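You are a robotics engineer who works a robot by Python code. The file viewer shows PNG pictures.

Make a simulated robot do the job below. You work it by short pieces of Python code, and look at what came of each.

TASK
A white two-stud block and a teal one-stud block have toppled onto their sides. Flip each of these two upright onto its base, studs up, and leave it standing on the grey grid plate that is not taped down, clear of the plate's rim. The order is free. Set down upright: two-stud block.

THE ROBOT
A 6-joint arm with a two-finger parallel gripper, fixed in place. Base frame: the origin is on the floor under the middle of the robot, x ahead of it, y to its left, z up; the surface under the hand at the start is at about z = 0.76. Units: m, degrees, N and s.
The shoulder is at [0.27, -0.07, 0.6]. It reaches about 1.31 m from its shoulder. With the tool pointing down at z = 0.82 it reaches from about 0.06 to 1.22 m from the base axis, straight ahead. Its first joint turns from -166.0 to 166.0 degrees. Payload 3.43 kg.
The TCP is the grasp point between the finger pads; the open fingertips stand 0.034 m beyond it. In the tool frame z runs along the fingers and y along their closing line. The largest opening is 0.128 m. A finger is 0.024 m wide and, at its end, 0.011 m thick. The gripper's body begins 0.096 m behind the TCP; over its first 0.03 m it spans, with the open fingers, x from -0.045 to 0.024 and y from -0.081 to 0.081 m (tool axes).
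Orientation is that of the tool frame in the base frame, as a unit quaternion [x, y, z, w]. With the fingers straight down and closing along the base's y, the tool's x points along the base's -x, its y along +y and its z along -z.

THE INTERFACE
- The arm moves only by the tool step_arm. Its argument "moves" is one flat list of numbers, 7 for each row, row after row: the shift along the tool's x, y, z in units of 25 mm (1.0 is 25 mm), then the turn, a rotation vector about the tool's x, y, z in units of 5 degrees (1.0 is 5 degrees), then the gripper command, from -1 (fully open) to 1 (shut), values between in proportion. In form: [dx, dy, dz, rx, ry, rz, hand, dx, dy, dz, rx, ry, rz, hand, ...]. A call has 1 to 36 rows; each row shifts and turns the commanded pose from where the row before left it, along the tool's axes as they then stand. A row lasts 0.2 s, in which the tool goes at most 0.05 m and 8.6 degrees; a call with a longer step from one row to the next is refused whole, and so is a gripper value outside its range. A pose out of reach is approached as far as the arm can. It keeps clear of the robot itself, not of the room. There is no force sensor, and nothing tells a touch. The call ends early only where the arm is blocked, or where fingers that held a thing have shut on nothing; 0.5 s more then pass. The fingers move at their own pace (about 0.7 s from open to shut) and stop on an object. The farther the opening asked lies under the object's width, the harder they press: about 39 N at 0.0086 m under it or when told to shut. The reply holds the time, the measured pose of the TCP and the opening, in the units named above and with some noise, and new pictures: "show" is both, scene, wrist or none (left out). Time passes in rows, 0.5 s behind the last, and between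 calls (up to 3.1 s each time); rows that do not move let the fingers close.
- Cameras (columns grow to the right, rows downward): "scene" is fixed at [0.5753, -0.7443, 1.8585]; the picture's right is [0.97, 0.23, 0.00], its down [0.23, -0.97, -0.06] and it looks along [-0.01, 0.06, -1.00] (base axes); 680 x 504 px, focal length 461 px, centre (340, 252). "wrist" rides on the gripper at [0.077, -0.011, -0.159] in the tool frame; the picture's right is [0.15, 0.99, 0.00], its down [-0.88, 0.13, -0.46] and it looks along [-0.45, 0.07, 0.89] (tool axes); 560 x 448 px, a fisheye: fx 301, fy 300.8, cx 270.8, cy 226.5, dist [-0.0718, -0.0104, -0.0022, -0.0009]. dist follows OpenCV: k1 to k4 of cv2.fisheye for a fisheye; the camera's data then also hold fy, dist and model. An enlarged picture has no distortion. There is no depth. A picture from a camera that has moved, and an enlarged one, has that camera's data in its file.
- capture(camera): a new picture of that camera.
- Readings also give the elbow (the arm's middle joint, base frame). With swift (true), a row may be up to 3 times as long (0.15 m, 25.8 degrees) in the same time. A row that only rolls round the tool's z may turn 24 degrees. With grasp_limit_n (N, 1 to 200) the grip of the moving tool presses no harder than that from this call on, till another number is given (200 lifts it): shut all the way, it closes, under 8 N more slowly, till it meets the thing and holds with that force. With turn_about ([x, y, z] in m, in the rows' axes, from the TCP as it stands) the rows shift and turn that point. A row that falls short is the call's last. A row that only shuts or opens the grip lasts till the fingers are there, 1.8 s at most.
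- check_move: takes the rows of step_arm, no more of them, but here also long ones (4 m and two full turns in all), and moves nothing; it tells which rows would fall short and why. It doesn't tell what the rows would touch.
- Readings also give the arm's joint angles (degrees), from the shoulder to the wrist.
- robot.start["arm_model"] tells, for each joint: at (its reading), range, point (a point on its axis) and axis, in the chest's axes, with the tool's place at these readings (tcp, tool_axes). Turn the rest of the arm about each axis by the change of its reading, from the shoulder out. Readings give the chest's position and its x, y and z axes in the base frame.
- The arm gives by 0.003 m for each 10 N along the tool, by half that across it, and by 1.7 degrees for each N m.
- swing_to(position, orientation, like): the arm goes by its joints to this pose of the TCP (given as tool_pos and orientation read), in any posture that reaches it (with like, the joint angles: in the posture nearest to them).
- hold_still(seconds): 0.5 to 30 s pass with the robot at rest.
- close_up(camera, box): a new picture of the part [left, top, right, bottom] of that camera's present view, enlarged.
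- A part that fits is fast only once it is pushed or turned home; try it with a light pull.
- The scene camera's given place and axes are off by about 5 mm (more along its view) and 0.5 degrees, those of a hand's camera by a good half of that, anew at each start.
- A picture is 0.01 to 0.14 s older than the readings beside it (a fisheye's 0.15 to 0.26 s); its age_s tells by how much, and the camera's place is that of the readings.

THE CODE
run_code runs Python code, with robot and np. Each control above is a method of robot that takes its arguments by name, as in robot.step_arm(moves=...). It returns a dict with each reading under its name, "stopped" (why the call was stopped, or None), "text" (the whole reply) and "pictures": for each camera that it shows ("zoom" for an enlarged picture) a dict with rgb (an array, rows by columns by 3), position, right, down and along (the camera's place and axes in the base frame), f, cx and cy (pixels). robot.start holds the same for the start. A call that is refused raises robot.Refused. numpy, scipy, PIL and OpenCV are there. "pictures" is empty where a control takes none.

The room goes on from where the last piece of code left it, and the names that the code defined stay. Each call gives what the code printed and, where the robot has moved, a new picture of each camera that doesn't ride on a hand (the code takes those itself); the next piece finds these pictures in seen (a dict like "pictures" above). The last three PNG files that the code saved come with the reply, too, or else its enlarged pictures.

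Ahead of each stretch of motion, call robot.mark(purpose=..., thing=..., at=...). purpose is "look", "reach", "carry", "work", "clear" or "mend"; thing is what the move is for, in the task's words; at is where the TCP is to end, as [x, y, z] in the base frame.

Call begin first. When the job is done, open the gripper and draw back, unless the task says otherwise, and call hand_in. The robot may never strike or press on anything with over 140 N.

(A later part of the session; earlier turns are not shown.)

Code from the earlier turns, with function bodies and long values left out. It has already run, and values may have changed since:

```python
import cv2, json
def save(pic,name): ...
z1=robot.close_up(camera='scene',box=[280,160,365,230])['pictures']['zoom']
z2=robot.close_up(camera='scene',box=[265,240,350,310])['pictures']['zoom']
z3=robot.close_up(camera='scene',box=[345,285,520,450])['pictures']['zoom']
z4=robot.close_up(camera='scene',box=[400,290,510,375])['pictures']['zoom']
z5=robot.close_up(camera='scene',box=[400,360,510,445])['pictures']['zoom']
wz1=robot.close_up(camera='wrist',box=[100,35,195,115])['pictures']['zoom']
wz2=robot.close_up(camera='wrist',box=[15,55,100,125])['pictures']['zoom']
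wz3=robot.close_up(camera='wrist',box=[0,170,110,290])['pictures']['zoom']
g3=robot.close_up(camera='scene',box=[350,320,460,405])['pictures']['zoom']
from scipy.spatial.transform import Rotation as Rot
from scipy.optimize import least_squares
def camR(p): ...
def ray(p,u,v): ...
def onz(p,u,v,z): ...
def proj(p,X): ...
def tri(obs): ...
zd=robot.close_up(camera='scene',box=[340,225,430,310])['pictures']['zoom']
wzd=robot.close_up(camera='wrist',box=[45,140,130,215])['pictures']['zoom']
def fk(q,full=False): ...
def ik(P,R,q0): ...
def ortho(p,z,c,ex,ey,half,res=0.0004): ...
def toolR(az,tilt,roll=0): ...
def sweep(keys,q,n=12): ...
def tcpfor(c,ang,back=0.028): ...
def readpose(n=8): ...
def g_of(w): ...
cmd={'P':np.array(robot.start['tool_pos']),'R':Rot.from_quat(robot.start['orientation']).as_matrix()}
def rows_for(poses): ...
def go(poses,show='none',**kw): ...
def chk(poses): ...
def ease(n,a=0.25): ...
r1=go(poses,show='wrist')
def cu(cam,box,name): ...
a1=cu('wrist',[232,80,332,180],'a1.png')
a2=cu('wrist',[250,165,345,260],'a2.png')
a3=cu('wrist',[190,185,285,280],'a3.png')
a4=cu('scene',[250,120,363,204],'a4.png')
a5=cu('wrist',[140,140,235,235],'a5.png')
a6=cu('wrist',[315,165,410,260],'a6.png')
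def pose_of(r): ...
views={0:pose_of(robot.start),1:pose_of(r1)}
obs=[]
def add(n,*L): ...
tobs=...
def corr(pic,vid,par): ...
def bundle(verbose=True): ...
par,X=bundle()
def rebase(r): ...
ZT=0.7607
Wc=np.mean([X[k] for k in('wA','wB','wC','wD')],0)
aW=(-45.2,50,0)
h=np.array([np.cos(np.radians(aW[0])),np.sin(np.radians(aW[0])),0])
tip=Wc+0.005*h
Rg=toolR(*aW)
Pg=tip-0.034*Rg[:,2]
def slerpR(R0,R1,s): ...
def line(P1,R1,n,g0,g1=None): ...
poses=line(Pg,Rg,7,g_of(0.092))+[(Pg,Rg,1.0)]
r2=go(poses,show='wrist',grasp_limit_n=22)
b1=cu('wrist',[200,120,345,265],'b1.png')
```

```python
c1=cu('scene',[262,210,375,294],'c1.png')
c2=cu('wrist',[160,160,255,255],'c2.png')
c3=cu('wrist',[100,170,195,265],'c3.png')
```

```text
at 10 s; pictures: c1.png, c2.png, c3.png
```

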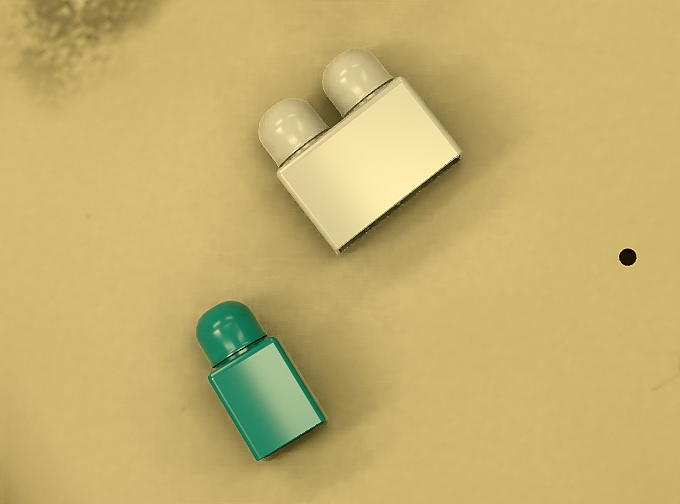

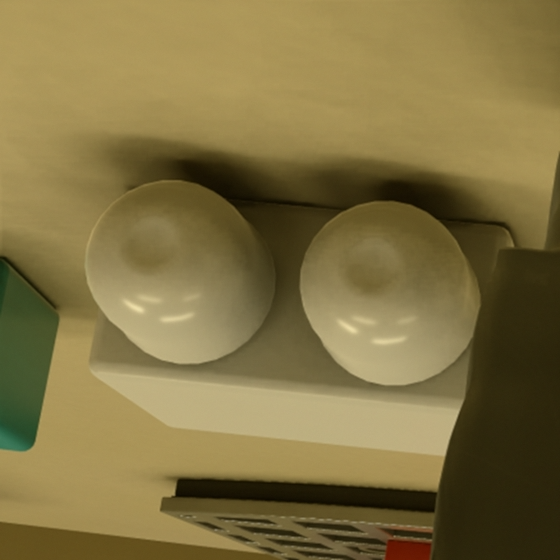

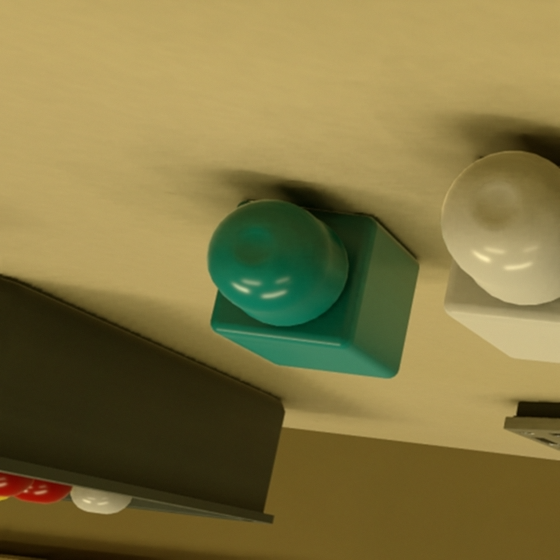

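```python
add('d1',(b1,2,508.5,445,.7))
add('pc1',(c2,2,160,511,2))
add('vA',(c1,'s',277,172,2),(c2,2,90,367,4))
add('vD',(c1,'s',337,251,2),(c2,2,170,427,5))
add('tA',(z2,'s',262,234,2),(wz2,0,319,446,2),(c3,2,212,329,4),(a5,1,124,253,4))
add('tB',(z2,'s',340,188,2),(wz2,0,349,476,2),(c3,2,349,345,4))
add('tC',(z2,'s',403,288,2),(wz2,0,331,501,2),(c3,2,397,377,4))
add('tD',(z2,'s',322,336,2),(wz2,0,302,472,2),(c3,2,274,364,5))
par,X=bundle()
cs=corr(c1,'s',par)
V=np.array([onz(cs,*a,0.791) for a in [(277,172),(400,75),(461,153),(337,251)]]);print(V,V.mean(0))
def blockaz(V):
    l=(V[1]-V[0]+V[2]-V[3]);s=(V[3]-V[0]+V[2]-V[1])
    return np.degrees(np.arctan2(l[1],l[0]))-90,np.degrees(np.arctan2(s[1],s[0])),np.linalg.norm(l)/2,np.linalg.norm(s)/2
print(blockaz(V))
VT=np.array([X[k] for k in('tA','tB','tC','tD')]);print(VT.mean(0),blockaz(VT))
```

```text
cost 23.307949161391374 dof 60 max 2.579150733680772
{'s': array([ 0.0016,  0.0026, -0.003 , -0.0066,  0.0069, -0.0067]), 'w': array([-0.0014,  0.001 ,  0.0103, -0.0019, -0.0015, -0.003 ]), 'f': array([-0.0004,  0.0008, -0.0009]), 'v': {0: array([ 0.0005,  0.0001, -0.0002,  0.0001, -0.0007,  0.0003]), 1: array([-0.0003, -0.0001, -0.    ,  0.    ,  0.0007, -0.0003]), 2: array([-0.0003,  0.0002,  0.0002,  0.0001, -0.0003, -0.    ])}}
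d1 [ 0.6838 -0.6254  0.7604] [0.0011 0.001  0.001 ]
d2 [ 0.6337 -0.6758  0.7603] [0.001  0.0011 0.001 ]
d3 [ 0.7236 -0.7708  0.7604] [0.0013 0.0015 0.0011]
pc1 [ 0.6845 -0.9521  0.7724] [0.0015 0.0022 0.0013]
pc2 [ 0.8199 -0.7385  0.7724] [0.0017 0.0016 0.0014]
tA [ 0.4853 -0.7607  0.7904] [0.001  0.0014 0.0011]
tB [ 0.5064 -0.7402  0.7903] [0.001  0.0013 0.0012]
tC [ 0.5336 -0.7667  0.7905] [0.001  0.0014 0.0013]
tD [ 0.5121 -0.7877  0.7908] [0.001  0.0015 0.0014]
vA [ 0.4921 -0.6778  0.7899] [0.0009 0.0012 0.001 ]
vD [ 0.5225 -0.702   0.7911] [0.001  0.0013 0.0012]
wA [ 0.4669 -0.5816  0.7904] [0.0008 0.0009 0.0011]
wB [ 0.5104 -0.539   0.7904] [0.0008 0.0008 0.0011]
wC [ 0.5369 -0.5655  0.7909] [0.0008 0.0009 0.0012]
wD [ 0.4939 -0.6088  0.7907] [0.0008 0.0009 0.0011]
[[ 0.4921 -0.6779  0.791 ]
 [ 0.5295 -0.6299  0.791 ]
 [ 0.5597 -0.6538  0.791 ]
 [ 0.5221 -0.7022  0.791 ]] [ 0.5259 -0.666   0.791 ]
(np.float64(-37.86979291866425), np.float64(-38.70231777304212), np.float64(0.06111185876998905), np.float64(0.0385707004691411))
[ 0.5093 -0.7638  0.7905] (np.float64(-45.808969987975885), np.float64(-44.82531129587021), np.float64(0.029698434555286975), np.float64(0.037982178032668124))
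at 10 s; pictures: none, as the robot has not moved
```

```python
rebase(r2)
ZT=0.7604
Wc=V.mean(0);aW=(-38.2,50,0)
def hl(az): a=np.radians(az);return np.array([np.cos(a),np.sin(a),0]),np.array([-np.sin(a),np.cos(a),0])
h,l=hl(aW[0]);up=np.array([0,0,1.])
tip=Wc+0.006*h;tip[2]=ZT+0.0135
Rg=toolR(*aW);Pg=tip-0.034*Rg[:,2];print(Pg)
def bez(C,s):
    C=[np.array(c,float) for c in C]
    while len(C)>1: C=[a*(1-s)+b*s for a,b in zip(C[:-1],C[1:])]
    return C[0]
P0=cmd['P'];K=Pg-0.085*h+0.03*up
poses=[(bez([P0,K,K,Pg],s),slerpR(cmd['R'],Rg,min(1,s*1.6)),g_of(0.092)) for s in ease(13,0.4)]
for P,R,g in poses:
    t=P+0.034*R[:,2]-Wc;print(round(t@h,3),round(t@l,3),round(t[2]+Wc[2]-ZT,3))
robot.mark(purpose='mend',thing='white two-stud block',at=[float(x) for x in Pg])
r3=go(poses,show='wrist');views[3]=pose_of(r3)
save(r3['pictures']['wrist'],'w3.png')
d1=cu('wrist',[175,105,375,305],'d1.png')
d2=cu('scene',[262,185,375,269],'d2.png')
```

```text
[ 0.5101 -0.6536  0.7958]
-0.073 0.056 0.017
-0.074 0.049 0.02
-0.075 0.04 0.024
-0.075 0.029 0.029
-0.075 0.019 0.034
-0.071 0.01 0.036
-0.063 0.005 0.036
-0.051 0.002 0.033
-0.035 0.0 0.028
-0.019 0.0 0.022
-0.006 0.0 0.018
0.003 0.0 0.015
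0.006 -0.0 0.013
t: 12.6
tool_pos: [0.5112, -0.654, 0.7941]
orientation: [0.297, 0.857, -0.14, 0.397]
gripper_width: 0.0918
joint angles: [79.0, -1.4, 0.0, 122.6, 63.3, 33.6, -87.9]
elbow: [0.2755, -0.1026, 1.1719]
joints allow a turn about the tool's z of: [260.0, -80.0]
chest position: [0.2714, -0.0007, 0.5986]
chest axes: [[1.0, 0.0, -0.0012], [0.0, 1.0, 0.0017], [0.0012, -0.0017, 1.0]]
stopped None
err mm [ 1.0937 -0.4442 -1.6548] deg [-0.0586  0.3089 -0.1389]
at 13 s; pictures: scene, w3.png, d1.png, d2.png
```

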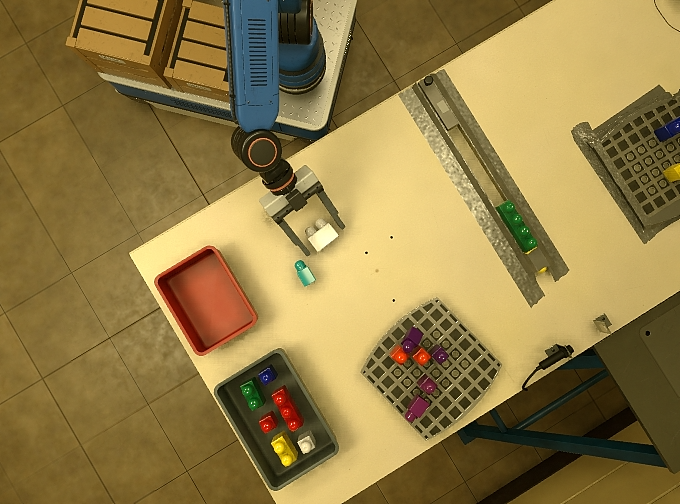

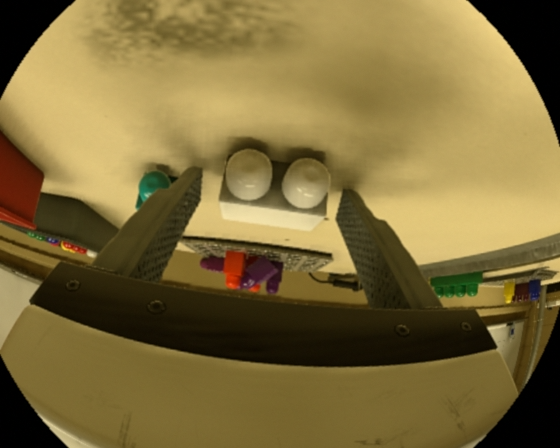

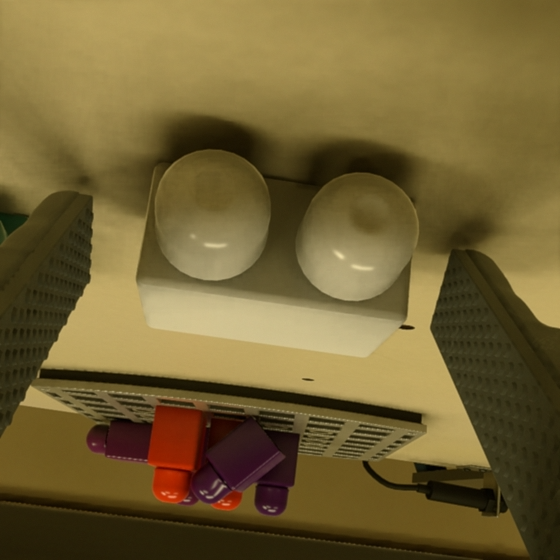

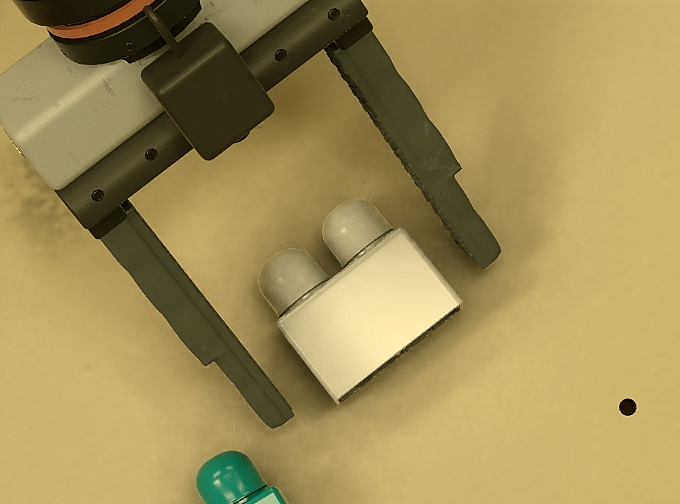

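```python
robot.mark(purpose='reach',thing='white two-stud block',at=[float(x) for x in Pg])
r4=go([(cmd['P'],cmd['R'],1.0)],show='wrist',grasp_limit_n=22);views[4]=pose_of(r4)
e1=cu('wrist',[205,125,345,265],'e1.png')
e2=cu('scene',[262,185,375,269],'e2.png')
e3=cu('wrist',[250,200,345,295],'e3.png')
```

```text
t: 14.7
tool_pos: [0.5109, -0.6539, 0.7941]
orientation: [0.298, 0.857, -0.14, 0.397]
gripper_width: 0.063
joint angles: [79.1, -1.4, 0.0, 122.7, 63.6, 33.7, -88.2]
elbow: [0.2755, -0.1026, 1.1719]
joints allow a turn about the tool's z of: [260.0, -80.0]
chest position: [0.2714, -0.0007, 0.5986]
chest axes: [[1.0, 0.0, -0.0012], [0.0, 1.0, 0.0017], [0.0012, -0.0017, 1.0]]
stopped None
err mm [ 0.7937 -0.3442 -1.6548] deg [-0.0129  0.293  -0.237 ]
at 15 s; pictures: scene, e1.png, e2.png, e3.png
```

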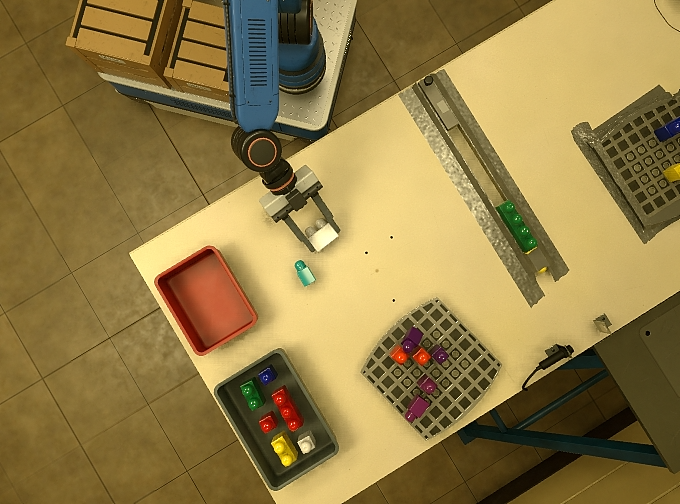

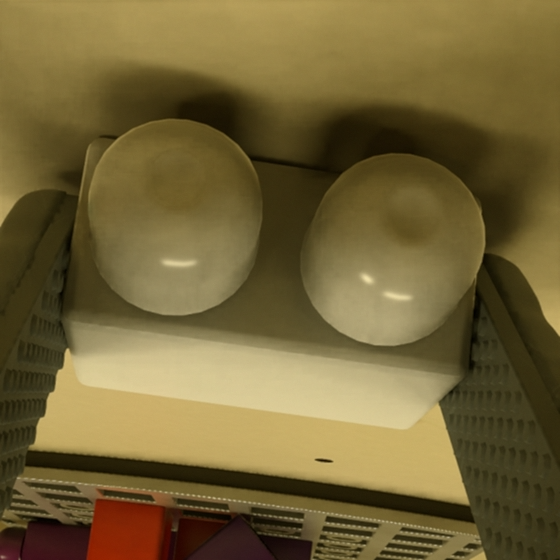

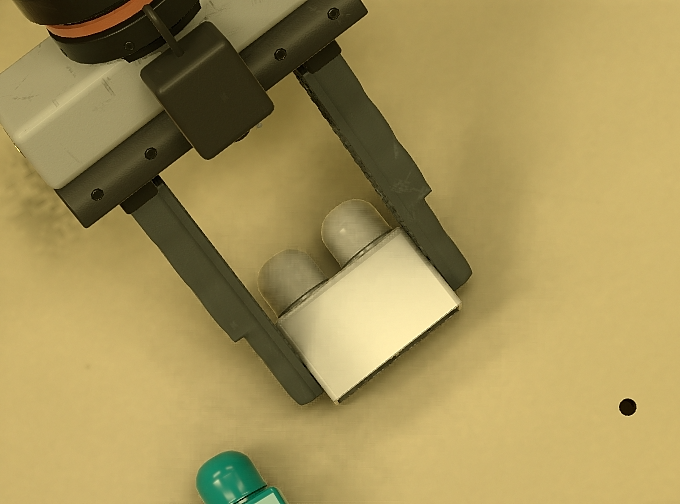

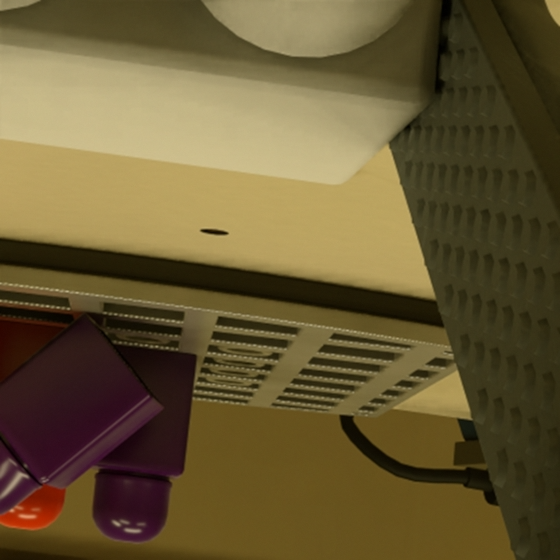

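```python
ZP=0.7724
rings=[(z4,230,263,0,0),(z4,287,321,1,0),(z4,343,380,2,0),(z4,400,438,3,0),(z4,173,319,0,-1),(z4,286,436,2,-1),(z5,342,80,3,-1),(z5,285,137,3,-2),(z5,228,78,2,-2),(z5,114,76,1,-3),(z5,57,133,1,-4),(g3,297,312,0,-4)]
def fitgrid(par,ZP,rings=rings):
    Q=np.array([onz(corr(p,'s',par),u,v,ZP) for p,u,v,i,j in rings]);A=np.array([[1,i,j] for *_,i,j in rings],float)
    G=np.linalg.lstsq(A,Q,rcond=None)[0];print(G,np.abs(A@G-Q).max(),np.linalg.norm(G[1:],axis=1),np.degrees(np.arctan2(G[1:,1],G[1:,0])));return G
G=fitgrid(par,ZP)
def cell(i,j): return G[0]+i*G[1]+j*G[2]
def ij(P): return np.linalg.solve(G[1:,:2].T,(P-G[0])[:2])
cg=corr(g3,'s',par);ca3=corr(a3,1,par)
for n,a,b in [('or1',(319,222),(288,403)),('or2',(446,227),(393,427)),('pu',(557,219),(484,443)),('mg',(485,400),(337,437))]:
    Y=tri([(cg,*a),(ca3,*b)]);print(n,Y,ij(Y[0]))
Y=tri([(cg,360,160),(ca3,355,373)]);print('tilted stud',Y,ij(Y[0]))
for a,b in [((388,38),(475,335)),((447,82),(490,322))]:
    Y=tri([(cg,*a),(ca3,*b)]);print('tilted corner',Y,ij(Y[0]))
cz5=corr(z5,'s',par)
for a in [(120,202),(189,263),(132,344),(68,293),(72,368)]: print('lying',ij(onz(cz5,*a,ZP+0.03)))
cz3=corr(z3,'s',par)
for a in [(120,266),(355,37),(552,244),(322,476),(525,303),(490,352),(450,395),(400,434),(225,135),(290,72)]: print('rim',ij(onz(cz3,*a,ZP)))
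```

```text
[[ 0.8377 -0.8239  0.7724]
 [ 0.0269 -0.017   0.    ]
 [ 0.017   0.0269 -0.    ]] 0.00016497706042806204 [0.0318 0.0319] [-32.3942  57.6649]
or1 (array([ 0.7598, -0.8869,  0.833 ]), [0.0006, 0.0006]) [-1.0119 -2.9793]
or2 (array([ 0.8063, -0.8772,  0.8337]), [0.0009, 0.0009]) [ 0.0607 -1.94  ]
pu (array([ 0.846 , -0.8646,  0.8332]), [0.0009, 0.0009]) [ 0.9041 -0.9379]
mg (array([ 0.8348, -0.9358,  0.8336]), [0.0008, 0.0008]) [ 1.8032 -3.0149]
tilted stud (array([ 0.7708, -0.8634,  0.8201]), [0.0008, 0.0008]) [-1.1149 -2.1715]
tilted corner (array([ 0.7753, -0.8152,  0.8056]), [0.0021, 0.0021]) [-1.8047 -0.8187]
tilted corner (array([ 0.8017, -0.8287,  0.7951]), [0.0003, 0.0003]) [-0.8752 -0.7335]
lying [ 1.859  -3.9764]
lying [ 2.9513 -3.8854]
lying [ 3.1562 -5.0452]
lying [ 2.1921 -5.1765]
lying [ 2.8569 -5.7591]
rim [-1.9277 -5.9415]
rim [-1.9019  1.9633]
rim [4.9409 1.9004]
rim [ 4.9834 -5.9156]
rim [5.4798 0.4432]
rim [ 5.715 -0.979]
rim [ 5.7655 -2.3824]
rim [ 5.5822 -3.8869]
rim [-2.4077 -1.9495]
rim [-2.396   0.2383]
at 15 s; pictures: none, as the robot has not moved
```

```python
AZG=-32.4
def boxpts(c,R,hs,st=0.004):
    g=[np.linspace(-a,a,max(2,int(2*a/st)+1)) for a in hs];M=np.array(np.meshgrid(*g)).reshape(3,-1).T
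    M=M[(np.abs(np.abs(M)-hs)<1e-9).any(1)];return c+M@R.T
def blockpts(base,R,n=1):
    P=[boxpts(np.array([0,0,0.02]),np.eye(3),np.array([0.0157,0.0157*n,0.02]))]
    for y in ([0] if n==1 else [-0.0159,0.0159]):
        for z,r in [(0.045,.0135),(0.05,.0135),(0.055,.0115),(0.059,.007)]:
            a=np.linspace(0,2*np.pi,16,endpoint=False);P.append(np.c_[r*np.cos(a),y+r*np.sin(a),z+0*a])
    return base+np.vstack(P)@R.T
Rz=lambda a:Rot.from_euler('z',a,degrees=True).as_matrix()
O=[blockpts(cell(*c),Rz(AZG)) for c in [(-1.01,-2.98),(0.06,-1.94),(0.9,-0.94),(1.8,-3.01)]]
def Rfromz(z):
    z=z/np.linalg.norm(z);x=np.cross(up,z);x/=np.linalg.norm(x);return np.c_[x,np.cross(z,x),z]
b=cell(2.42,-3.93)+0.0157*up;O.append(blockpts(b,Rfromz(cell(2.67,-5.11)+0.0157*up-b)))
st=np.array([0.7708,-0.8634,0.8201]);b=cell(-1.25,-1.05)+0.016*up;O.append(blockpts(b,Rfromz(st-b)))
OP=np.vstack(O)
rim=np.array([cell(*c)[:2] for c in [(-1.9,1.95),(4.95,1.92),(5.48,.44),(5.72,-.98),(5.77,-2.38),(5.58,-3.89),(4.98,-5.92),(-1.93,-5.94),(-2.45,-4),(-2.6,-2),(-2.4,.24)]])
from matplotlib.path import Path
def rimdist(base,az,n):
    cs=base[:2]+np.array([[a*.0157,b*.0157*n] for a in(-1,1) for b in(-1,1)])@Rz(az)[:2,:2].T
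    return min(cv2.pointPolygonTest((rim*1000).astype(np.float32),(float(c[0]*1000),float(c[1]*1000)),True) for c in cs)/1000
def gripdist(P,R,w,pts):
    Q=(pts-P)@R;Q2=Q.copy();Q2[:,1]=np.abs(Q[:,1]);d=1
    for q,lo,hi in [(Q2,(-.012,w/2-.006,-.007),(.012,w/2+.012,.034)),(Q2,(-.013,w/2-.006,-.096),(.013,w/2+.018,-.005)),(Q,(-.026,-.081,-.16),(.026,.081,-.096)),(Q,(-.047,-.025,-.15),(0,.025,-.096)),(Q,(.055,-.035,-.19),(.102,.012,-.14))]:
        d=min(d,np.linalg.norm(np.maximum(0,np.maximum(np.array(lo)-q,q-np.array(hi))),axis=1).min())
    return d
from scipy.spatial import cKDTree
def place_eval(i,j,az,tilt,roll,n,pts,tree):
    base=cell(i,j);R=toolR(az,tilt,roll);P=base+0.0125*up-0.034*R[:,2]
    wc=P-0.251*R[:,2];reach=np.linalg.norm(wc+0.04*up-np.array([0.27,-0.07,0.6]))
    return gripdist(P,R,0.0315*n+0.012,pts),tree.query(blockpts(base,Rz(az),n)[::3])[0].min(),rimdist(base,az,n),reach
tree=cKDTree(OP)
W=[]
for az in (AZG,-45,-55,-65,-20):
    for i in np.arange(0,4.6,0.25):
        for j in np.arange(-4,0.6,0.25):
            e=place_eval(i,j,az,40,180,2,OP,tree)
            if e[0]>0.012 and e[1]>0.012 and e[2]>0.024 and e[3]<1.045: W.append((i,j,az,e))
print(len(W))
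T=[]
for az in (AZG,-45,-55,-65,-77,-20):
  for tilt in (30,35):
    for i in np.arange(-1,4.6,0.25):
        for j in np.arange(-4,0.8,0.25):
            e=place_eval(i,j,az,tilt,0,1,OP,tree)
            if e[0]>0.012 and e[1]>0.012 and e[2]>0.024 and e[3]<1.045: T.append((i,j,az,tilt,e))
print(len(T))
for t in T:
    if t[3]==30 and (t[0]*2)%1==0 and (t[1]*2)%1==0: print(t[:4],np.array(t[4]))
print()
for w in W:
    if w[2]==AZG and (w[0]*2)%1==0 and (w[1]*2)%1==0: print(w[:3],np.array(w[3]))
```

```text
Traceback (most recent call last):
  File "code20", line 20, in <module>
    from matplotlib.path import Path
ModuleNotFoundError: No module named 'matplotlib'
at 15 s; pictures: none, as the robot has not moved
```

```python
def rimdist(base,az,n):
    cs=base[:2]+np.array([[a*.0157,b*.0157*n] for a in(-1,1) for b in(-1,1)])@Rz(az)[:2,:2].T
    return min(cv2.pointPolygonTest((rim*1000).astype(np.float32),(float(c[0]*1000),float(c[1]*1000)),True) for c in cs)/1000
def gripdist(P,R,w,pts):
    Q=(pts-P)@R;Q2=Q.copy();Q2[:,1]=np.abs(Q[:,1]);d=1
    for q,lo,hi in [(Q2,(-.012,w/2-.006,-.007),(.012,w/2+.012,.034)),(Q2,(-.013,w/2-.006,-.096),(.013,w/2+.018,-.005)),(Q,(-.026,-.081,-.16),(.026,.081,-.096)),(Q,(-.047,-.025,-.15),(0,.025,-.096)),(Q,(.055,-.035,-.19),(.102,.012,-.14))]:
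        d=min(d,np.linalg.norm(np.maximum(0,np.maximum(np.array(lo)-q,q-np.array(hi))),axis=1).min())
    return d
from scipy.spatial import cKDTree
def place_eval(i,j,az,tilt,roll,n,pts,tree):
    base=cell(i,j);R=toolR(az,tilt,roll);P=base+0.0125*up-0.034*R[:,2]
    wc=P-0.251*R[:,2];reach=np.linalg.norm(wc+0.04*up-np.array([0.27,-0.07,0.6]))
    return gripdist(P,R,0.0315*n+0.012,pts),tree.query(blockpts(base,Rz(az),n)[::3])[0].min(),rimdist(base,az,n),reach
tree=cKDTree(OP)
W=[]
for az in (AZG,-45,-55):
    for i in np.arange(2,4.6,0.25):
        for j in np.arange(-4,0.6,0.25):
            e=place_eval(i,j,az,40,180,2,OP,tree)
            if e[0]>0.012 and e[1]>0.012 and e[2]>0.024 and e[3]<1.045: W.append((i,j,az,e))
print(len(W))
T=[]
for az in (AZG,-45,-55,-65,-77):
  for tilt in (30,35):
    for i in np.arange(-1,4.6,0.25):
        for j in np.arange(-3.5,0.8,0.25):
            e=place_eval(i,j,az,tilt,0,1,OP,tree)
            if e[0]>0.012 and e[1]>0.012 and e[2]>0.024 and e[3]<1.045: T.append((i,j,az,tilt,e))
print(len(T))
for t in T:
    if t[3]==30 and (t[0]*2)%1==0 and (t[1]*2)%1==0: print(np.array(t[:4]),np.array(t[4]))
print()
for w in W:
    if w[2]==AZG and (w[0]*2)%1==0 and (w[1]*2)%1==0: print(np.array(w[:3]),np.array(w[3]))
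```

```text
12
257
[  3.   -0.5 -32.4  30. ] [0.0137 0.0354 0.0616 1.0213]
[  3.    0.  -32.4  30. ] [0.0136 0.0354 0.0457 1.016 ]
[  3.    0.5 -32.4  30. ] [0.0145 0.0382 0.0298 1.0109]
[  3.5  -0.5 -32.4  30. ] [0.0254 0.0513 0.049  1.0344]
[  3.5   0.  -32.4  30. ] [0.0274 0.0513 0.0439 1.0291]
[  3.5   0.5 -32.4  30. ] [0.0281 0.0533 0.0297 1.0241]
[  4.    0.  -32.4  30. ] [0.0412 0.0672 0.029  1.0423]
[  3.  -1. -45.  30.] [0.0128 0.0324 0.065  1.0191]
[  3.5  -1.  -45.   30. ] [0.0159 0.0414 0.0493 1.0323]
[  3.5  -0.5 -45.   30. ] [0.0232 0.0483 0.0466 1.0272]
[  3.5   0.  -45.   30. ] [0.0209 0.0483 0.0424 1.0224]
[  3.5   0.5 -45.   30. ] [0.0245 0.0516 0.0268 1.0178]
[  4.   -0.5 -45.   30. ] [0.0355 0.0633 0.0309 1.0405]
[  4.   0. -45.  30.] [0.0348 0.0642 0.0274 1.0357]
[  3.5  -1.  -55.   30. ] [0.0208 0.0437 0.0481 1.0311]
[  3.5  -0.5 -55.   30. ] [0.0179 0.0465 0.0454 1.0265]
[  3.5   0.  -55.   30. ] [0.0188 0.0468 0.0409 1.022 ]
[  3.5   0.5 -55.   30. ] [0.0217 0.0513 0.025  1.0178]
[  4.  -1. -55.  30.] [0.0258 0.0522 0.0324 1.0445]
[  4.   -0.5 -55.   30. ] [0.0314 0.0624 0.0298 1.0399]
[  4.   0. -55.  30.] [0.0327 0.0626 0.0269 1.0355]
[  3.5  -1.  -65.   30. ] [0.0172 0.0453 0.0476 1.0345]
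[  3.5  -0.5 -65.   30. ] [0.0153 0.0454 0.0449 1.0301]
[  3.5   0.  -65.   30. ] [0.0176 0.0463 0.0397 1.026 ]
[  4.   -0.5 -65.   30. ] [0.0297 0.0613 0.0292 1.0437]
[  4.   0. -65.  30.] [0.0319 0.0619 0.0266 1.0396]
[  3.5  -1.  -77.   30. ] [0.014  0.0448 0.0478 1.0441]
[  3.5  -0.5 -77.   30. ] [0.0159 0.0448 0.0452 1.0402]
[  3.5   0.  -77.   30. ] [0.0184 0.047  0.0392 1.0365]

[  3.5   0.  -32.4] [0.0143 0.0513 0.0299 0.9825]
[  4.   -0.5 -32.4] [0.014  0.0507 0.029  1.0011]
at 15 s; pictures: none, as the robot has not moved
```

```python
import time;t0=time.time()
OPs=OP[OP[:,2]>ZP+0.003]
def pe(i,j,az,tilt,roll,n,pts,tree,op=0.010):
    base=cell(i,j);R=toolR(az,tilt,roll);P=base+0.0125*up-0.034*R[:,2]
    reach=np.linalg.norm(P-0.251*R[:,2]+0.04*up-np.array([0.27,-0.07,0.6]));rd=rimdist(base,az,n)
    if reach>1.05 or rd<0.014 or tree.query(base+0.02*up)[0]<0.022: return None
    return gripdist(P,R,0.0315*n+op,pts),tree.query(blockpts(base,Rz(az),n)[::3])[0].min(),rd,reach
W=[];T=[]
for az in (AZG,-45,-58,-20):
    for i in np.arange(-1,4.8,0.25):
        for j in np.arange(-5,1.1,0.25):
            e=pe(i,j,az,40,180,2,OPs,tree)
            if e and min(e[:2])>0.006: W.append((i,j,az,40,*e))
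            for tilt in (30,40):
                e=pe(i,j,az,tilt,0,1,OPs,tree)
                if e and min(e[:2])>0.006: T.append((i,j,az,tilt,*e))
W=np.array(W);T=np.array(T);print(len(W),len(T),time.time()-t0)
def table(A,az,tilt):
    print('az',az,'tilt',tilt);print('      '+''.join('%5.2f'%i for i in np.arange(-1,4.8,0.25)))
    for j in np.arange(1,-5.1,-0.25):
        s=''
        for i in np.arange(-1,4.8,0.25):
            m=A[(A[:,0]==i)&(A[:,1]==j)&(A[:,2]==az)&(A[:,3]==tilt)]
            s+='%5d'%(1000*min(m[0,4:6])) if len(m) else '    .'
        if s.replace('.','').strip(): print('%5.2f '%j+s)
table(W,AZG,40);table(W,-45,40);table(W,-58,40);table(T,AZG,30);table(T,AZG,40);table(T,-45,30);table(T,-20,40)
```

```text
.    .    .    .    .    .    .   10   17   23   30   36   43    .    .    .
 0.50     .    .    .    .    .    .    .    .    .    .    .    .    .    .    .    7   14   21   28   35   41   48    .    .
 0.25     .    .    .    .    .    .    .    .    .    .    .    .    .    .    .    6   13   20   27   34   41   48    .    .
 0.00     .    .    .    .    .    .    .    .    .    .    .    .    .    .    .    6   13   20   27   34   41   48    .    .
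-0.25     .    .    .    .    .    .    .    .    .    .    .    .    .    .    .    6   13   20   27   34   39    .    .    .
-0.50     .    .    .    .    .    .    .    .    .    .    .    .    .    .    .    6   13   20   26   28   32    .    .    .
-0.75     .    .    .    .    .    .    .    .    .    .    .    .    .    .    .    8   15   17   18   22    .    .    .    .
-1.00     .    .    .    .    .    .    .    .    .    .    .    .    .    .    .    9    9    9   11   16    .    .    .    .
-1.25     .    .    .    .    .    .    .    .    .    .    .    .    .    .    .    .    .    .    6   13    .    .    .    .
-4.50     .    .    .    .    .    .    .    7    .    .    .    .    .    .    .    .    .    .    .    .    .    .    .    .
-4.75     6    .    .    .    .    .    .    8    7    7    .    .    .    .    .    .    .    .    .    .    .    .    .    .
-5.00    12   10    9    9    9    9    .    .    .    .    .    .    .    .    .    .    .    .    .    .    .    .    .    .
az -32.4 tilt 40
      -1.00-0.75-0.50-0.25 0.00 0.25 0.50 0.75 1.00 1.25 1.50 1.75 2.00 2.25 2.50 2.75 3.00 3.25 3.50 3.75 4.00 4.25 4.50 4.75
 1.00    20   19   18   17   13   13   13   13    9    7    7    7    .    .    .    .    .    .    .    .    .    .    .    .
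 0.75    12   12   11   10    6    .    .    .    .    .    .    .    .    .    .    .    8   12   18   23   29    .    .    .
 0.50     .    .    .    .    .    .    .    .    .    .    .    .    .    .    .    .    .    9   15   21   27   33    .    .
 0.25     .    .    .    .    .    .    .    .    .    .    .    .    .    .    .    .    .    8   14   20   26   32    .    .
 0.00     .    .    .    .    .    .    .    .    .    .    .    .    .    .    .    .    .    8   14   20   26   32    .    .
-0.25     .    .    .    .    .    .    .    .    .    .    .    .    .    .    .    .    .    8   14   20   26   28   28    .
-0.50     .    .    .    .    .    .    .    .    .    .    .    .    .    .    .    .    .    8   14   20   26   26   25    .
-0.75     .    .    .    .    .    .    .    .    .    .    .    .    .    .    .    .    .    9   15   18   20   24   22    .
-1.00     .    .    .    .    .    .    .    .    .    .    .    .    .    .    .    .    6    9    9   10   14   19   21    .
-1.25     .    .    .    .    .    .    .    .    .    .    .    .    .    .    .    .    .    .    .    .   10   16   21    .
-1.50     .    .    .    .    .    .    .    .    .    .    .    .    .    .    .    .    .    .    .    .    7   12   18   19
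-1.75     .    .    .    .    .    .    .    .    .    .    .    .    .    .    .    .    .    .    .    .    .   10   16   19
-2.00     .    .    .    .    .    .    .    .    .    .    .    .    .    .    .    .    .    .    .    .    .   10   16   19
-2.25     .    .    .    .    .    .    .    .    .    .    .    .    .    .    .    .    .    .    .    .    .   10   16   19
-2.50     .    .    .    .    .    .    .    .    .    .    .    .    .    .    .    .    .    .    .    .    .    8   14   19
-2.75     .    .    .    .    .    .    .    .    .    .    .    .    .    .    .    .    .    .    .    .    .    7   12    .
-3.00     .    .    .    .    .    .    .    .    .    .    .    .    .    .    .    .    .    .    .    .    .    .   11    .
-3.25     .    .    .    .    .    .    .    .    .    .    .    .    .    .    .    .    .    .    .    .    .    .   10    .
-4.75     7    .    .    .    .    .    .    .    6    7    .    .    .    .    .    .    .    .    .    .    .    .    .    .
-5.00    12   10    9    9    9    9    .    .    .    .    .    .    .    .    .    .    .    .    .    .    .    .    .    .
az -45 tilt 30
      -1.00-0.75-0.50-0.25 0.00 0.25 0.50 0.75 1.00 1.25 1.50 1.75 2.00 2.25 2.50 2.75 3.00 3.25 3.50 3.75 4.00 4.25 4.50 4.75
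 0.75    12   12   13   15   10    .    .    .    .    .    .    6    6    6    6    8   13   19   26   32   39    .    .    .
 0.50     .    .    .    7    8    .    .    .    .    .    .    .    .    .    .    .   10   17   24   31   38   45    .    .
 0.25     .    .    .    .    .    .    .    .    .    .    .    .    .    .    .    .    9   15   22   29   36   43    .    .
 0.00     .    .    .    .    .    .    .    .    .    .    .    .    .    .    .    .    7   14   21   28   35   41    .    .
-0.25     .    .    .    .    .    .    .    .    .    .    .    .    .    .    .    .    8   14   21   28   35   42    .    .
-0.50     .    .    .    .    .    .    .    .    .    .    .    .    .    .    .    .    9   16   23   29   36   39    .    .
-0.75     .    .    .    .    .    .    .    .    .    .    .    .    .    .    .    .   11   17   24   26   29   33    .    .
-1.00     .    .    .    .    .    .    .    .    .    .    .    .    .    .    .    6   12   16   16   18   22    .    .    .
-1.25     .    .    .    .    .    .    .    .    .    .    .    .    .    .    .    8    8    8    9   11   16    .    .    .
-1.50     .    .    .    .    .    .    .    .    .    .    .    .    .    .    .    .    .    .    .    6    .    .    .    .
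-1.75     .    .    .    .    .    .    .    .    .    .    .    .    .    .    .    .    .    .    .    6    .    .    .    .
-4.75     .    .    .    .    .    .    8    9    8    .    .    .    .    .    .    .    .    .    .    .    .    .    .    .
az -20 tilt 40
      -1.00-0.75-0.50-0.25 0.00 0.25 0.50 0.75 1.00 1.25 1.50 1.75 2.00 2.25 2.50 2.75 3.00 3.25 3.50 3.75 4.00 4.25 4.50 4.75
 0.75     7    7    6    .    .    .    .    .    .    .    .    .    .    .    .    .    9   15   21   26   26   24    .    .
 0.50     .    .    .    .    .    .    .    .    .    .    .    .    .    .    .    .    8   14   20   26   24   22    .    .
 0.25     .    .    .    .    .    .    .    .    .    .    .    .    .    .    .    .    7   13   19   25   22   20    .    .
 0.00     .    .    .    .    .    .    .    .    .    .    .    .    .    .    .    .    .   11   17   23   23   20   19    .
-0.25     .    .    .    .    .    .    .    .    .    .    .    .    .    .    .    .    6   12   18   24   23   20   19    .
-0.50     .    .    .    .    .    .    .    .    .    .    .    .    .    .    .    .    7   12   17   20   23   21   19    .
-0.75     .    .    .    .    .    .    .    .    .    .    .    .    .    .    .    .    .    8   10   14   19   21   19    .
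-1.00     .    .    .    .    .    .    .    .    .    .    .    .    .    .    .    .    .    .    .   10   15   20   20    .
-1.25     .    .    .    .    .    .    .    .    .    .    .    .    .    .    .    .    .    .    .    6   12   18   20    .
-1.50     .    .    .    .    .    .    .    .    .    .    .    .    .    .    .    .    .    .    .    .   11   17   21    .
-1.75     .    .    .    .    .    .    .    .    .    .    .    .    .    .    .    .    .    .    .    .    9   15   21    .
-2.00     .    .    .    .    .    .    .    .    .    .    .    .    .    .    .    .    .    .    .    .    8   14    .    .
-2.25     .    .    .    .    .    .    .    .    .    .    .    .    .    .    .    .    .    .    .    .    8   14    .    .
-2.50     .    .    .    .    .    .    .    .    .    .    .    .    .    .    .    .    .    .    .    .    7    .    .    .
-2.75     .    .    .    .    .    .    .    .    .    .    .    .    .    .    .    .    .    .    .    .    6    .    .    .
-4.75     6    6    7    8    8    8    8    9    9    .    .    .    .    .    .    .    .    .    .    .    .    .    .    .
at 15 s; pictures: none, as the robot has not moved
```

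```python
WIJ=(3.55,-0.25)
OP2=np.vstack([OPs,blockpts(cell(*WIJ),Rz(AZG),2)]);tree2=cKDTree(OP2)
print('white',pe(*WIJ,AZG,40,180,2,OPs,tree,0.016))
T=[]
for az in (AZG-90,):
    for i in np.arange(-1,4.8,0.25):
        for j in np.arange(-3,1.1,0.25):
            for tilt in (40,):
                e=pe(i,j,az,tilt,0,1,OP2,tree2,0.016)
                if e and min(e[:2])>0.004: T.append((i,j,az,tilt,*e))
T=np.array(T);table(T,AZG-90,40)
aP=(AZG,40,180);aT=(-45.3,50,180);aQ=(AZG-90,40,0);Tc=VT.mean(0)-0.015*up
keys=[(cmd['P'],aW),(tcpfor(cell(*WIJ)+0.09*up,aP),aP),(tcpfor(cell(*WIJ)+0.02*up,aP),aP),(tcpfor(Tc,aT),aT),(tcpfor(cell(0,0.4)+0.12*up,aQ),aQ),(tcpfor(cell(0,0.4)+0.02*up,aQ),aQ)]
sweep(keys,np.array(r4['joint angles']))
```

```text
white (np.float64(0.01478520762388498), np.float64(0.047499984912344806), 0.03789979504074694, np.float64(0.9865620496500963))
az -122.4 tilt 40
      -1.00-0.75-0.50-0.25 0.00 0.25 0.50 0.75 1.00 1.25 1.50 1.75 2.00 2.25 2.50 2.75 3.00 3.25 3.50 3.75 4.00 4.25 4.50 4.75
 1.00    37   36   33   30   30   30   30   30   29   21   13    5    .    .    .    .    .    .    .    .    .    .    .    .
 0.75    29   28   26   23   22   22   22   22   22   21   13    5    .    .    .    .    .    .    .    .    .    .    .    .
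 0.50    21   21   19   15   14   14   14   14   14   14   13    5    .    .    .    .    .    .    .    .    .    .    .    .
 0.25    14   13   13    8    6    6    6    6    6    6    6    5    .    .    .    .    .    .    .    .    .    .    .    .
 0.00     6    5    5    5    .    .    .    .    .    .    .    .    .    .    .    .    .    .    .    .    .    .    .    .
0.25 [ 70.   6.   0. 110.  51.  32. -25.] 0.0
0.5 [64. 15.  0. 95. 37. 34. 38.] 0.0
0.75 [59. 25.  0. 76. 25. 42. 97.] 0.0
1.0 [ 55.  40.   0.  48.  17.  56. 152.] 0.0

0.25 [ 55.  39.   0.  51.  18.  54. 151.] 0.0
0.5 [ 55.  39.   0.  53.  18.  51. 150.] 0.0
0.75 [ 55.  39.   0.  55.  19.  49. 150.] 0.0
1.0 [ 55.  39.   0.  57.  20.  47. 149.] 0.0

0.25 [ 60.  28.   0.  78.  27.  37. 140.] 0.0
0.5 [ 65.  19.   0.  93.  37.  31. 128.] 0.0
0.75 [ 72.  12.   0. 105.  50.  29. 113.] 0.0
1.0 [ 81.   6.   0. 114.  62.  30.  97.] 0.0

0.25 [ 66.   7.   0. 108.   3.  17. 131.] 0.0
0.5 [ 54.  13.   0.  95. -37.  36. 143.] 0.0
0.75 [ 46.  24.   0.  75. -40.  61. 116.] 0.0
1.0 [ 41.  42.   0.  40. -39.  90.  78.] 0.0

0.25 [ 41.  41.   0.  45. -39.  87.  80.] 0.0
0.5 [ 41.  41.   0.  49. -40.  85.  83.] 0.0
0.75 [ 41.  40.   0.  52. -40.  82.  85.] 0.0
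1.0 [ 41.  40.   0.  55. -40.  80.  87.] 0.0
at 15 s; pictures: none, as the robot has not moved
```

```python
P4,R4=pose_of(r4);P4=(P4+pose_of(r3)[0])/2
ce=corr(e2,'s',par)
Vb=np.array([onz(ce,*a,0.791) for a in [(276,322),(399,226),(460,304),(336,402)]])
base0=(Vb[2]+Vb[3])/2+0.0005*h;base0[2]=ZT+0.0157
bt=R4.T@(base0-P4);zt=R4.T@(-h);print('base in tool',bt,'stud dir in tool',zt,np.degrees(np.arctan2(zt[0],-zt[2])))
bt[1]=0;tiltP=np.degrees(np.arctan2(zt[0],-zt[2]))
aP=(AZG,tiltP,180);Rp=toolR(*aP);Pp=cell(*WIJ)-Rp@bt;print(Pp,Rp@zt)
Bt=(blockpts(cell(*WIJ),Rz(AZG),2)-Pp)@Rp
ht,lt=hl(-45.3);tb=(VT[2]+VT[3])/2;tb[2]=ZT+0.0157
TealPts=blockpts(tb,Rfromz(-ht));OA=np.vstack([OPs,TealPts]);treeA=cKDTree(OA)
from scipy.interpolate import PchipInterpolator as Pch, CubicSpline
Ph=Pp+0.03*up
rebase(r4);P0=cmd['P'].copy()
N=30;tt=np.arange(1,N+1)/N
def ramp(t,a,b,e=0.2):
    x=np.linspace(0,1,2001);v=np.minimum(1,np.minimum(x,1-x)/e);s=np.cumsum(v);s=(s-s[0])/(s[-1]-s[0])
    return np.interp((t-a)/(b-a),x,s)
sxy=ramp(tt,0.05,0.92,0.35);sr=ramp(tt,0.06,0.9,0.12)
zz=Pch([0,0.033,0.12,0.3,0.55,0.72,0.88,0.967,1],[P0[2],P0[2]+0.007,P0[2]+0.05,0.895,0.925,0.92,Ph[2]+0.035,Ph[2]+0.005,Ph[2]])(tt)
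poses=[];q=np.array(r4['joint angles'])
for a,b,z in zip(sxy,sr,zz):
    P=P0*(1-a)+Ph*a;P[2]=z;R=toolR(*(np.array(aW)*(1-b)+np.array(aP)*b));poses.append((P,R,1.0))
    B=P+Bt@R.T;q,e=ik(P,R,q)
    print(P,round(b*180),'grip %.3f block %.3f low %.3f'%(gripdist(P,R,0.063,OA),treeA.query(B)[0].min(),B[:,2].min()-ZT),q.round(0))
chk(poses)
```

```text
base in tool [-0.0114 -0.0008  0.0413] stud dir in tool [ 0.6458 -0.0041 -0.7635] 40.222669056111336
[ 0.9136 -0.8815  0.8113] [0.0022 0.0035 1.    ]
[ 0.5109 -0.6539  0.8012] 0 grip 0.029 block 0.039 low 0.007 [ 79.  -1.   0. 122.  63.  34. -87.]
[ 0.5112 -0.6541  0.816 ] 0 grip 0.031 block 0.039 low 0.022 [ 79.  -2.   0. 121.  61.  35. -84.]
[ 0.5138 -0.6556  0.8349] 2 grip 0.038 block 0.040 low 0.040 [ 79.  -2.   0. 119.  57.  36. -79.]
[ 0.5191 -0.6585  0.849 ] 7 grip 0.043 block 0.045 low 0.052 [ 78.  -3.   0. 117.  55.  37. -71.]
[ 0.5269 -0.6629  0.8606] 14 grip 0.048 block 0.051 low 0.060 [ 78.  -2.   0. 115.  52.  38. -61.]
[ 0.5373 -0.6688  0.8711] 22 grip 0.053 block 0.059 low 0.068 [ 76.  -2.   0. 113.  50.  38. -49.]
[ 0.5503 -0.6762  0.8804] 30 grip 0.061 block 0.067 low 0.074 [ 75.  -1.   0. 111.  48.  39. -38.]
[ 0.5659 -0.685   0.8885] 38 grip 0.071 block 0.076 low 0.079 [ 74.   0.   0. 109.  45.  39. -27.]
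[ 0.5841 -0.6953  0.895 ] 46 grip 0.080 block 0.086 low 0.083 [ 72.   2.   0. 106.  43.  39. -15.]
[ 0.6049 -0.707   0.9008] 54 grip 0.089 block 0.099 low 0.086 [ 71.   4.   0. 103.  41.  39.  -4.]
[ 0.6282 -0.7202  0.9064] 62 grip 0.105 block 0.116 low 0.090 [ 69.   6.   0. 100.  38.  39.   7.]
[ 0.6519 -0.7336  0.9118] 71 grip 0.122 block 0.124 low 0.094 [67.  8.  0. 96. 36. 40. 19.]
[ 0.6756 -0.747   0.9165] 79 grip 0.121 block 0.107 low 0.098 [66. 10.  0. 93. 33. 41. 30.]
[ 0.6994 -0.7604  0.9204] 87 grip 0.107 block 0.090 low 0.101 [64. 12.  0. 89. 31. 41. 41.]
[ 0.7231 -0.7738  0.9233] 95 grip 0.089 block 0.076 low 0.104 [63. 15.  0. 85. 29. 42. 52.]
[ 0.7468 -0.7872  0.9248] 103 grip 0.074 block 0.066 low 0.106 [62. 17.  0. 82. 27. 43. 63.]
[ 0.7706 -0.8006  0.9249] 111 grip 0.065 block 0.061 low 0.107 [61. 20.  0. 78. 26. 45. 73.]
[ 0.7943 -0.8141  0.9245] 119 grip 0.066 block 0.059 low 0.108 [60. 23.  0. 73. 24. 46. 83.]
[ 0.8177 -0.8273  0.9237] 127 grip 0.063 block 0.052 low 0.109 [59. 25.  0. 69. 22. 48. 93.]
[ 0.8387 -0.8391  0.9225] 136 grip 0.054 block 0.049 low 0.110 [ 58.  28.   0.  64.  21.  49. 103.]
[ 0.8572 -0.8496  0.921 ] 144 grip 0.054 block 0.047 low 0.110 [ 57.  31.   0.  60.  20.  51. 113.]
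[ 0.873  -0.8585  0.9189] 152 grip 0.060 block 0.051 low 0.111 [ 56.  33.   0.  56.  19.  53. 122.]
[ 0.8862 -0.866   0.9127] 160 grip 0.066 block 0.054 low 0.107 [ 56.  35.   0.  53.  19.  54. 131.]
[ 0.8969 -0.872   0.9033] 168 grip 0.066 block 0.056 low 0.100 [ 56.  37.   0.  51.  18.  55. 140.]
[ 0.9049 -0.8765  0.892 ] 175 grip 0.060 block 0.055 low 0.091 [ 55.  38.   0.  50.  18.  55. 146.]
[ 0.9103 -0.8796  0.8806] 179 grip 0.055 block 0.054 low 0.081 [ 55.  39.   0.  50.  18.  54. 150.]
[ 0.9132 -0.8812  0.8693] 180 grip 0.050 block 0.051 low 0.070 [ 55.  39.   0.  51.  18.  53. 151.]
[ 0.9136 -0.8815  0.8564] 180 grip 0.042 block 0.048 low 0.057 [ 55.  39.   0.  52.  18.  52. 151.]
[ 0.9136 -0.8815  0.8464] 180 grip 0.037 block 0.048 low 0.047 [ 55.  39.   0.  54.  19.  51. 150.]
[ 0.9136 -0.8815  0.8413] 180 grip 0.034 block 0.048 low 0.042 [ 55.  39.   0.  54.  19.  50. 150.]
n 30 max step 27.782260263343144 max turn 7.96005559378981
every row is in reach
at 15 s; pictures: scene
```

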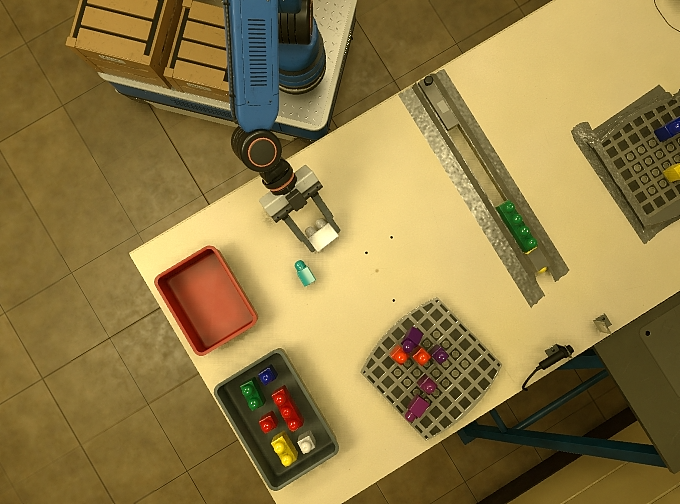

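```python
robot.mark(purpose='carry',thing='white two-stud block',at=[float(x) for x in Pp])
r5=go(poses,show='wrist');views[5]=pose_of(r5)
save(r5['pictures']['wrist'],'w5.png')
f1=cu('wrist',[205,125,345,265],'f1.png')
f2=cu('scene',[345,285,520,450],'f2.png')
```

```text
t: 21.3
tool_pos: [0.914, -0.8815, 0.8433]
orientation: [0.903, -0.258, 0.33, 0.097]
gripper_width: 0.063
joint angles: [55.0, 38.3, 0.0, 54.7, 18.7, 50.1, 149.7]
elbow: [0.4944, -0.3916, 1.0214]
joints allow a turn about the tool's z of: [20.0, -320.0]
chest position: [0.272, -0.0011, 0.5977]
chest axes: [[1.0, 0.0, -0.0018], [0.0, 1.0, 0.0031], [0.0018, -0.0031, 1.0]]
stopped None
err mm [ 0.3574 -0.0242  1.9848] deg [-0.2415  0.1434  0.4064]
at 21 s; pictures: scene, w5.png, f1.png, f2.png
```

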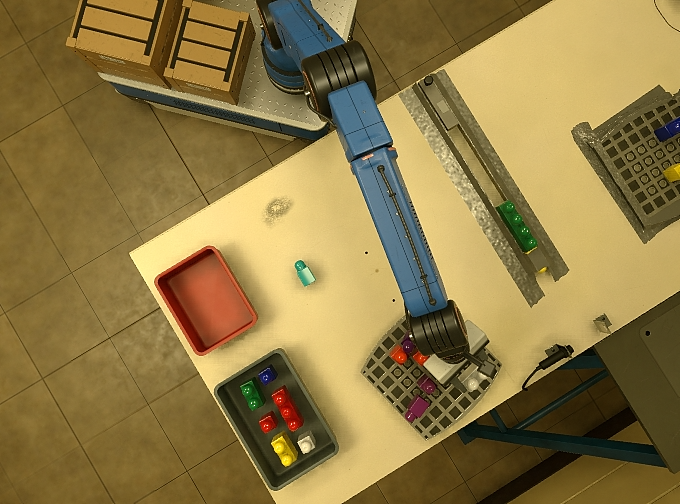

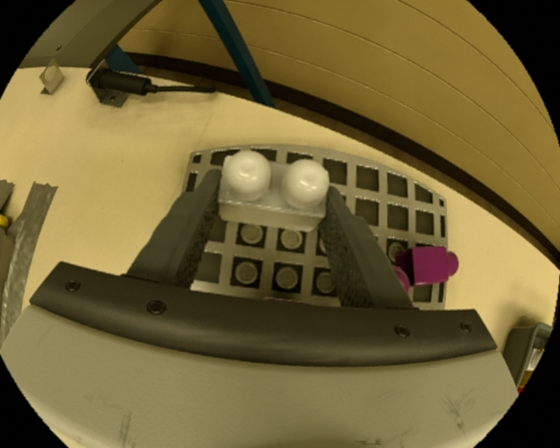

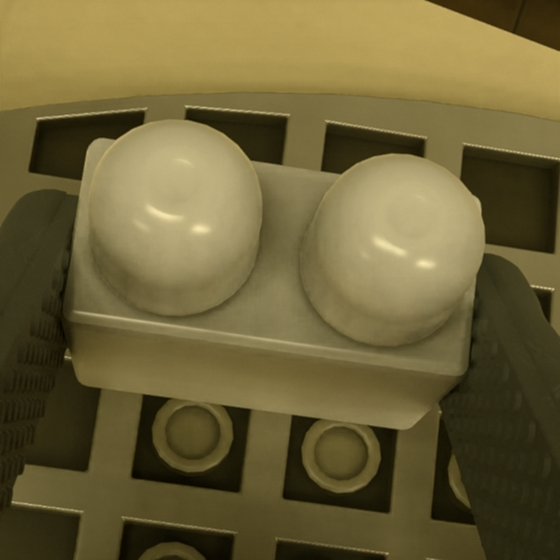

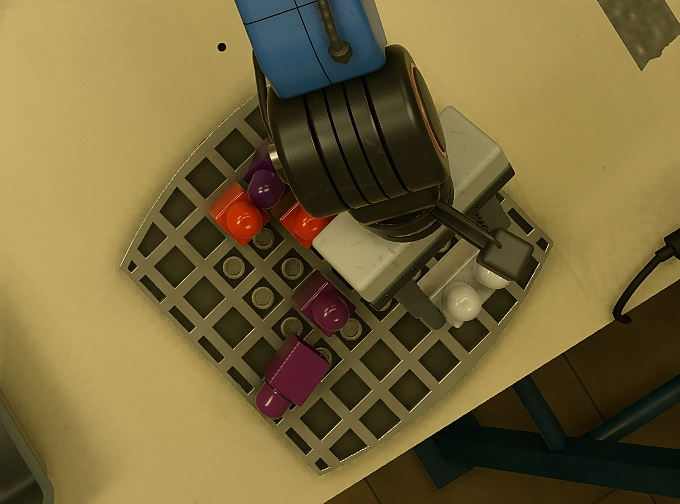

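```python
f3=cu('wrist',[220,205,330,315],'f3.png')
f4=cu('wrist',[365,165,460,260],'f4.png')
f5=cu('wrist',[160,120,255,215],'f5.png')
```

```text
at 21 s; pictures: f3.png, f4.png, f5.png
```

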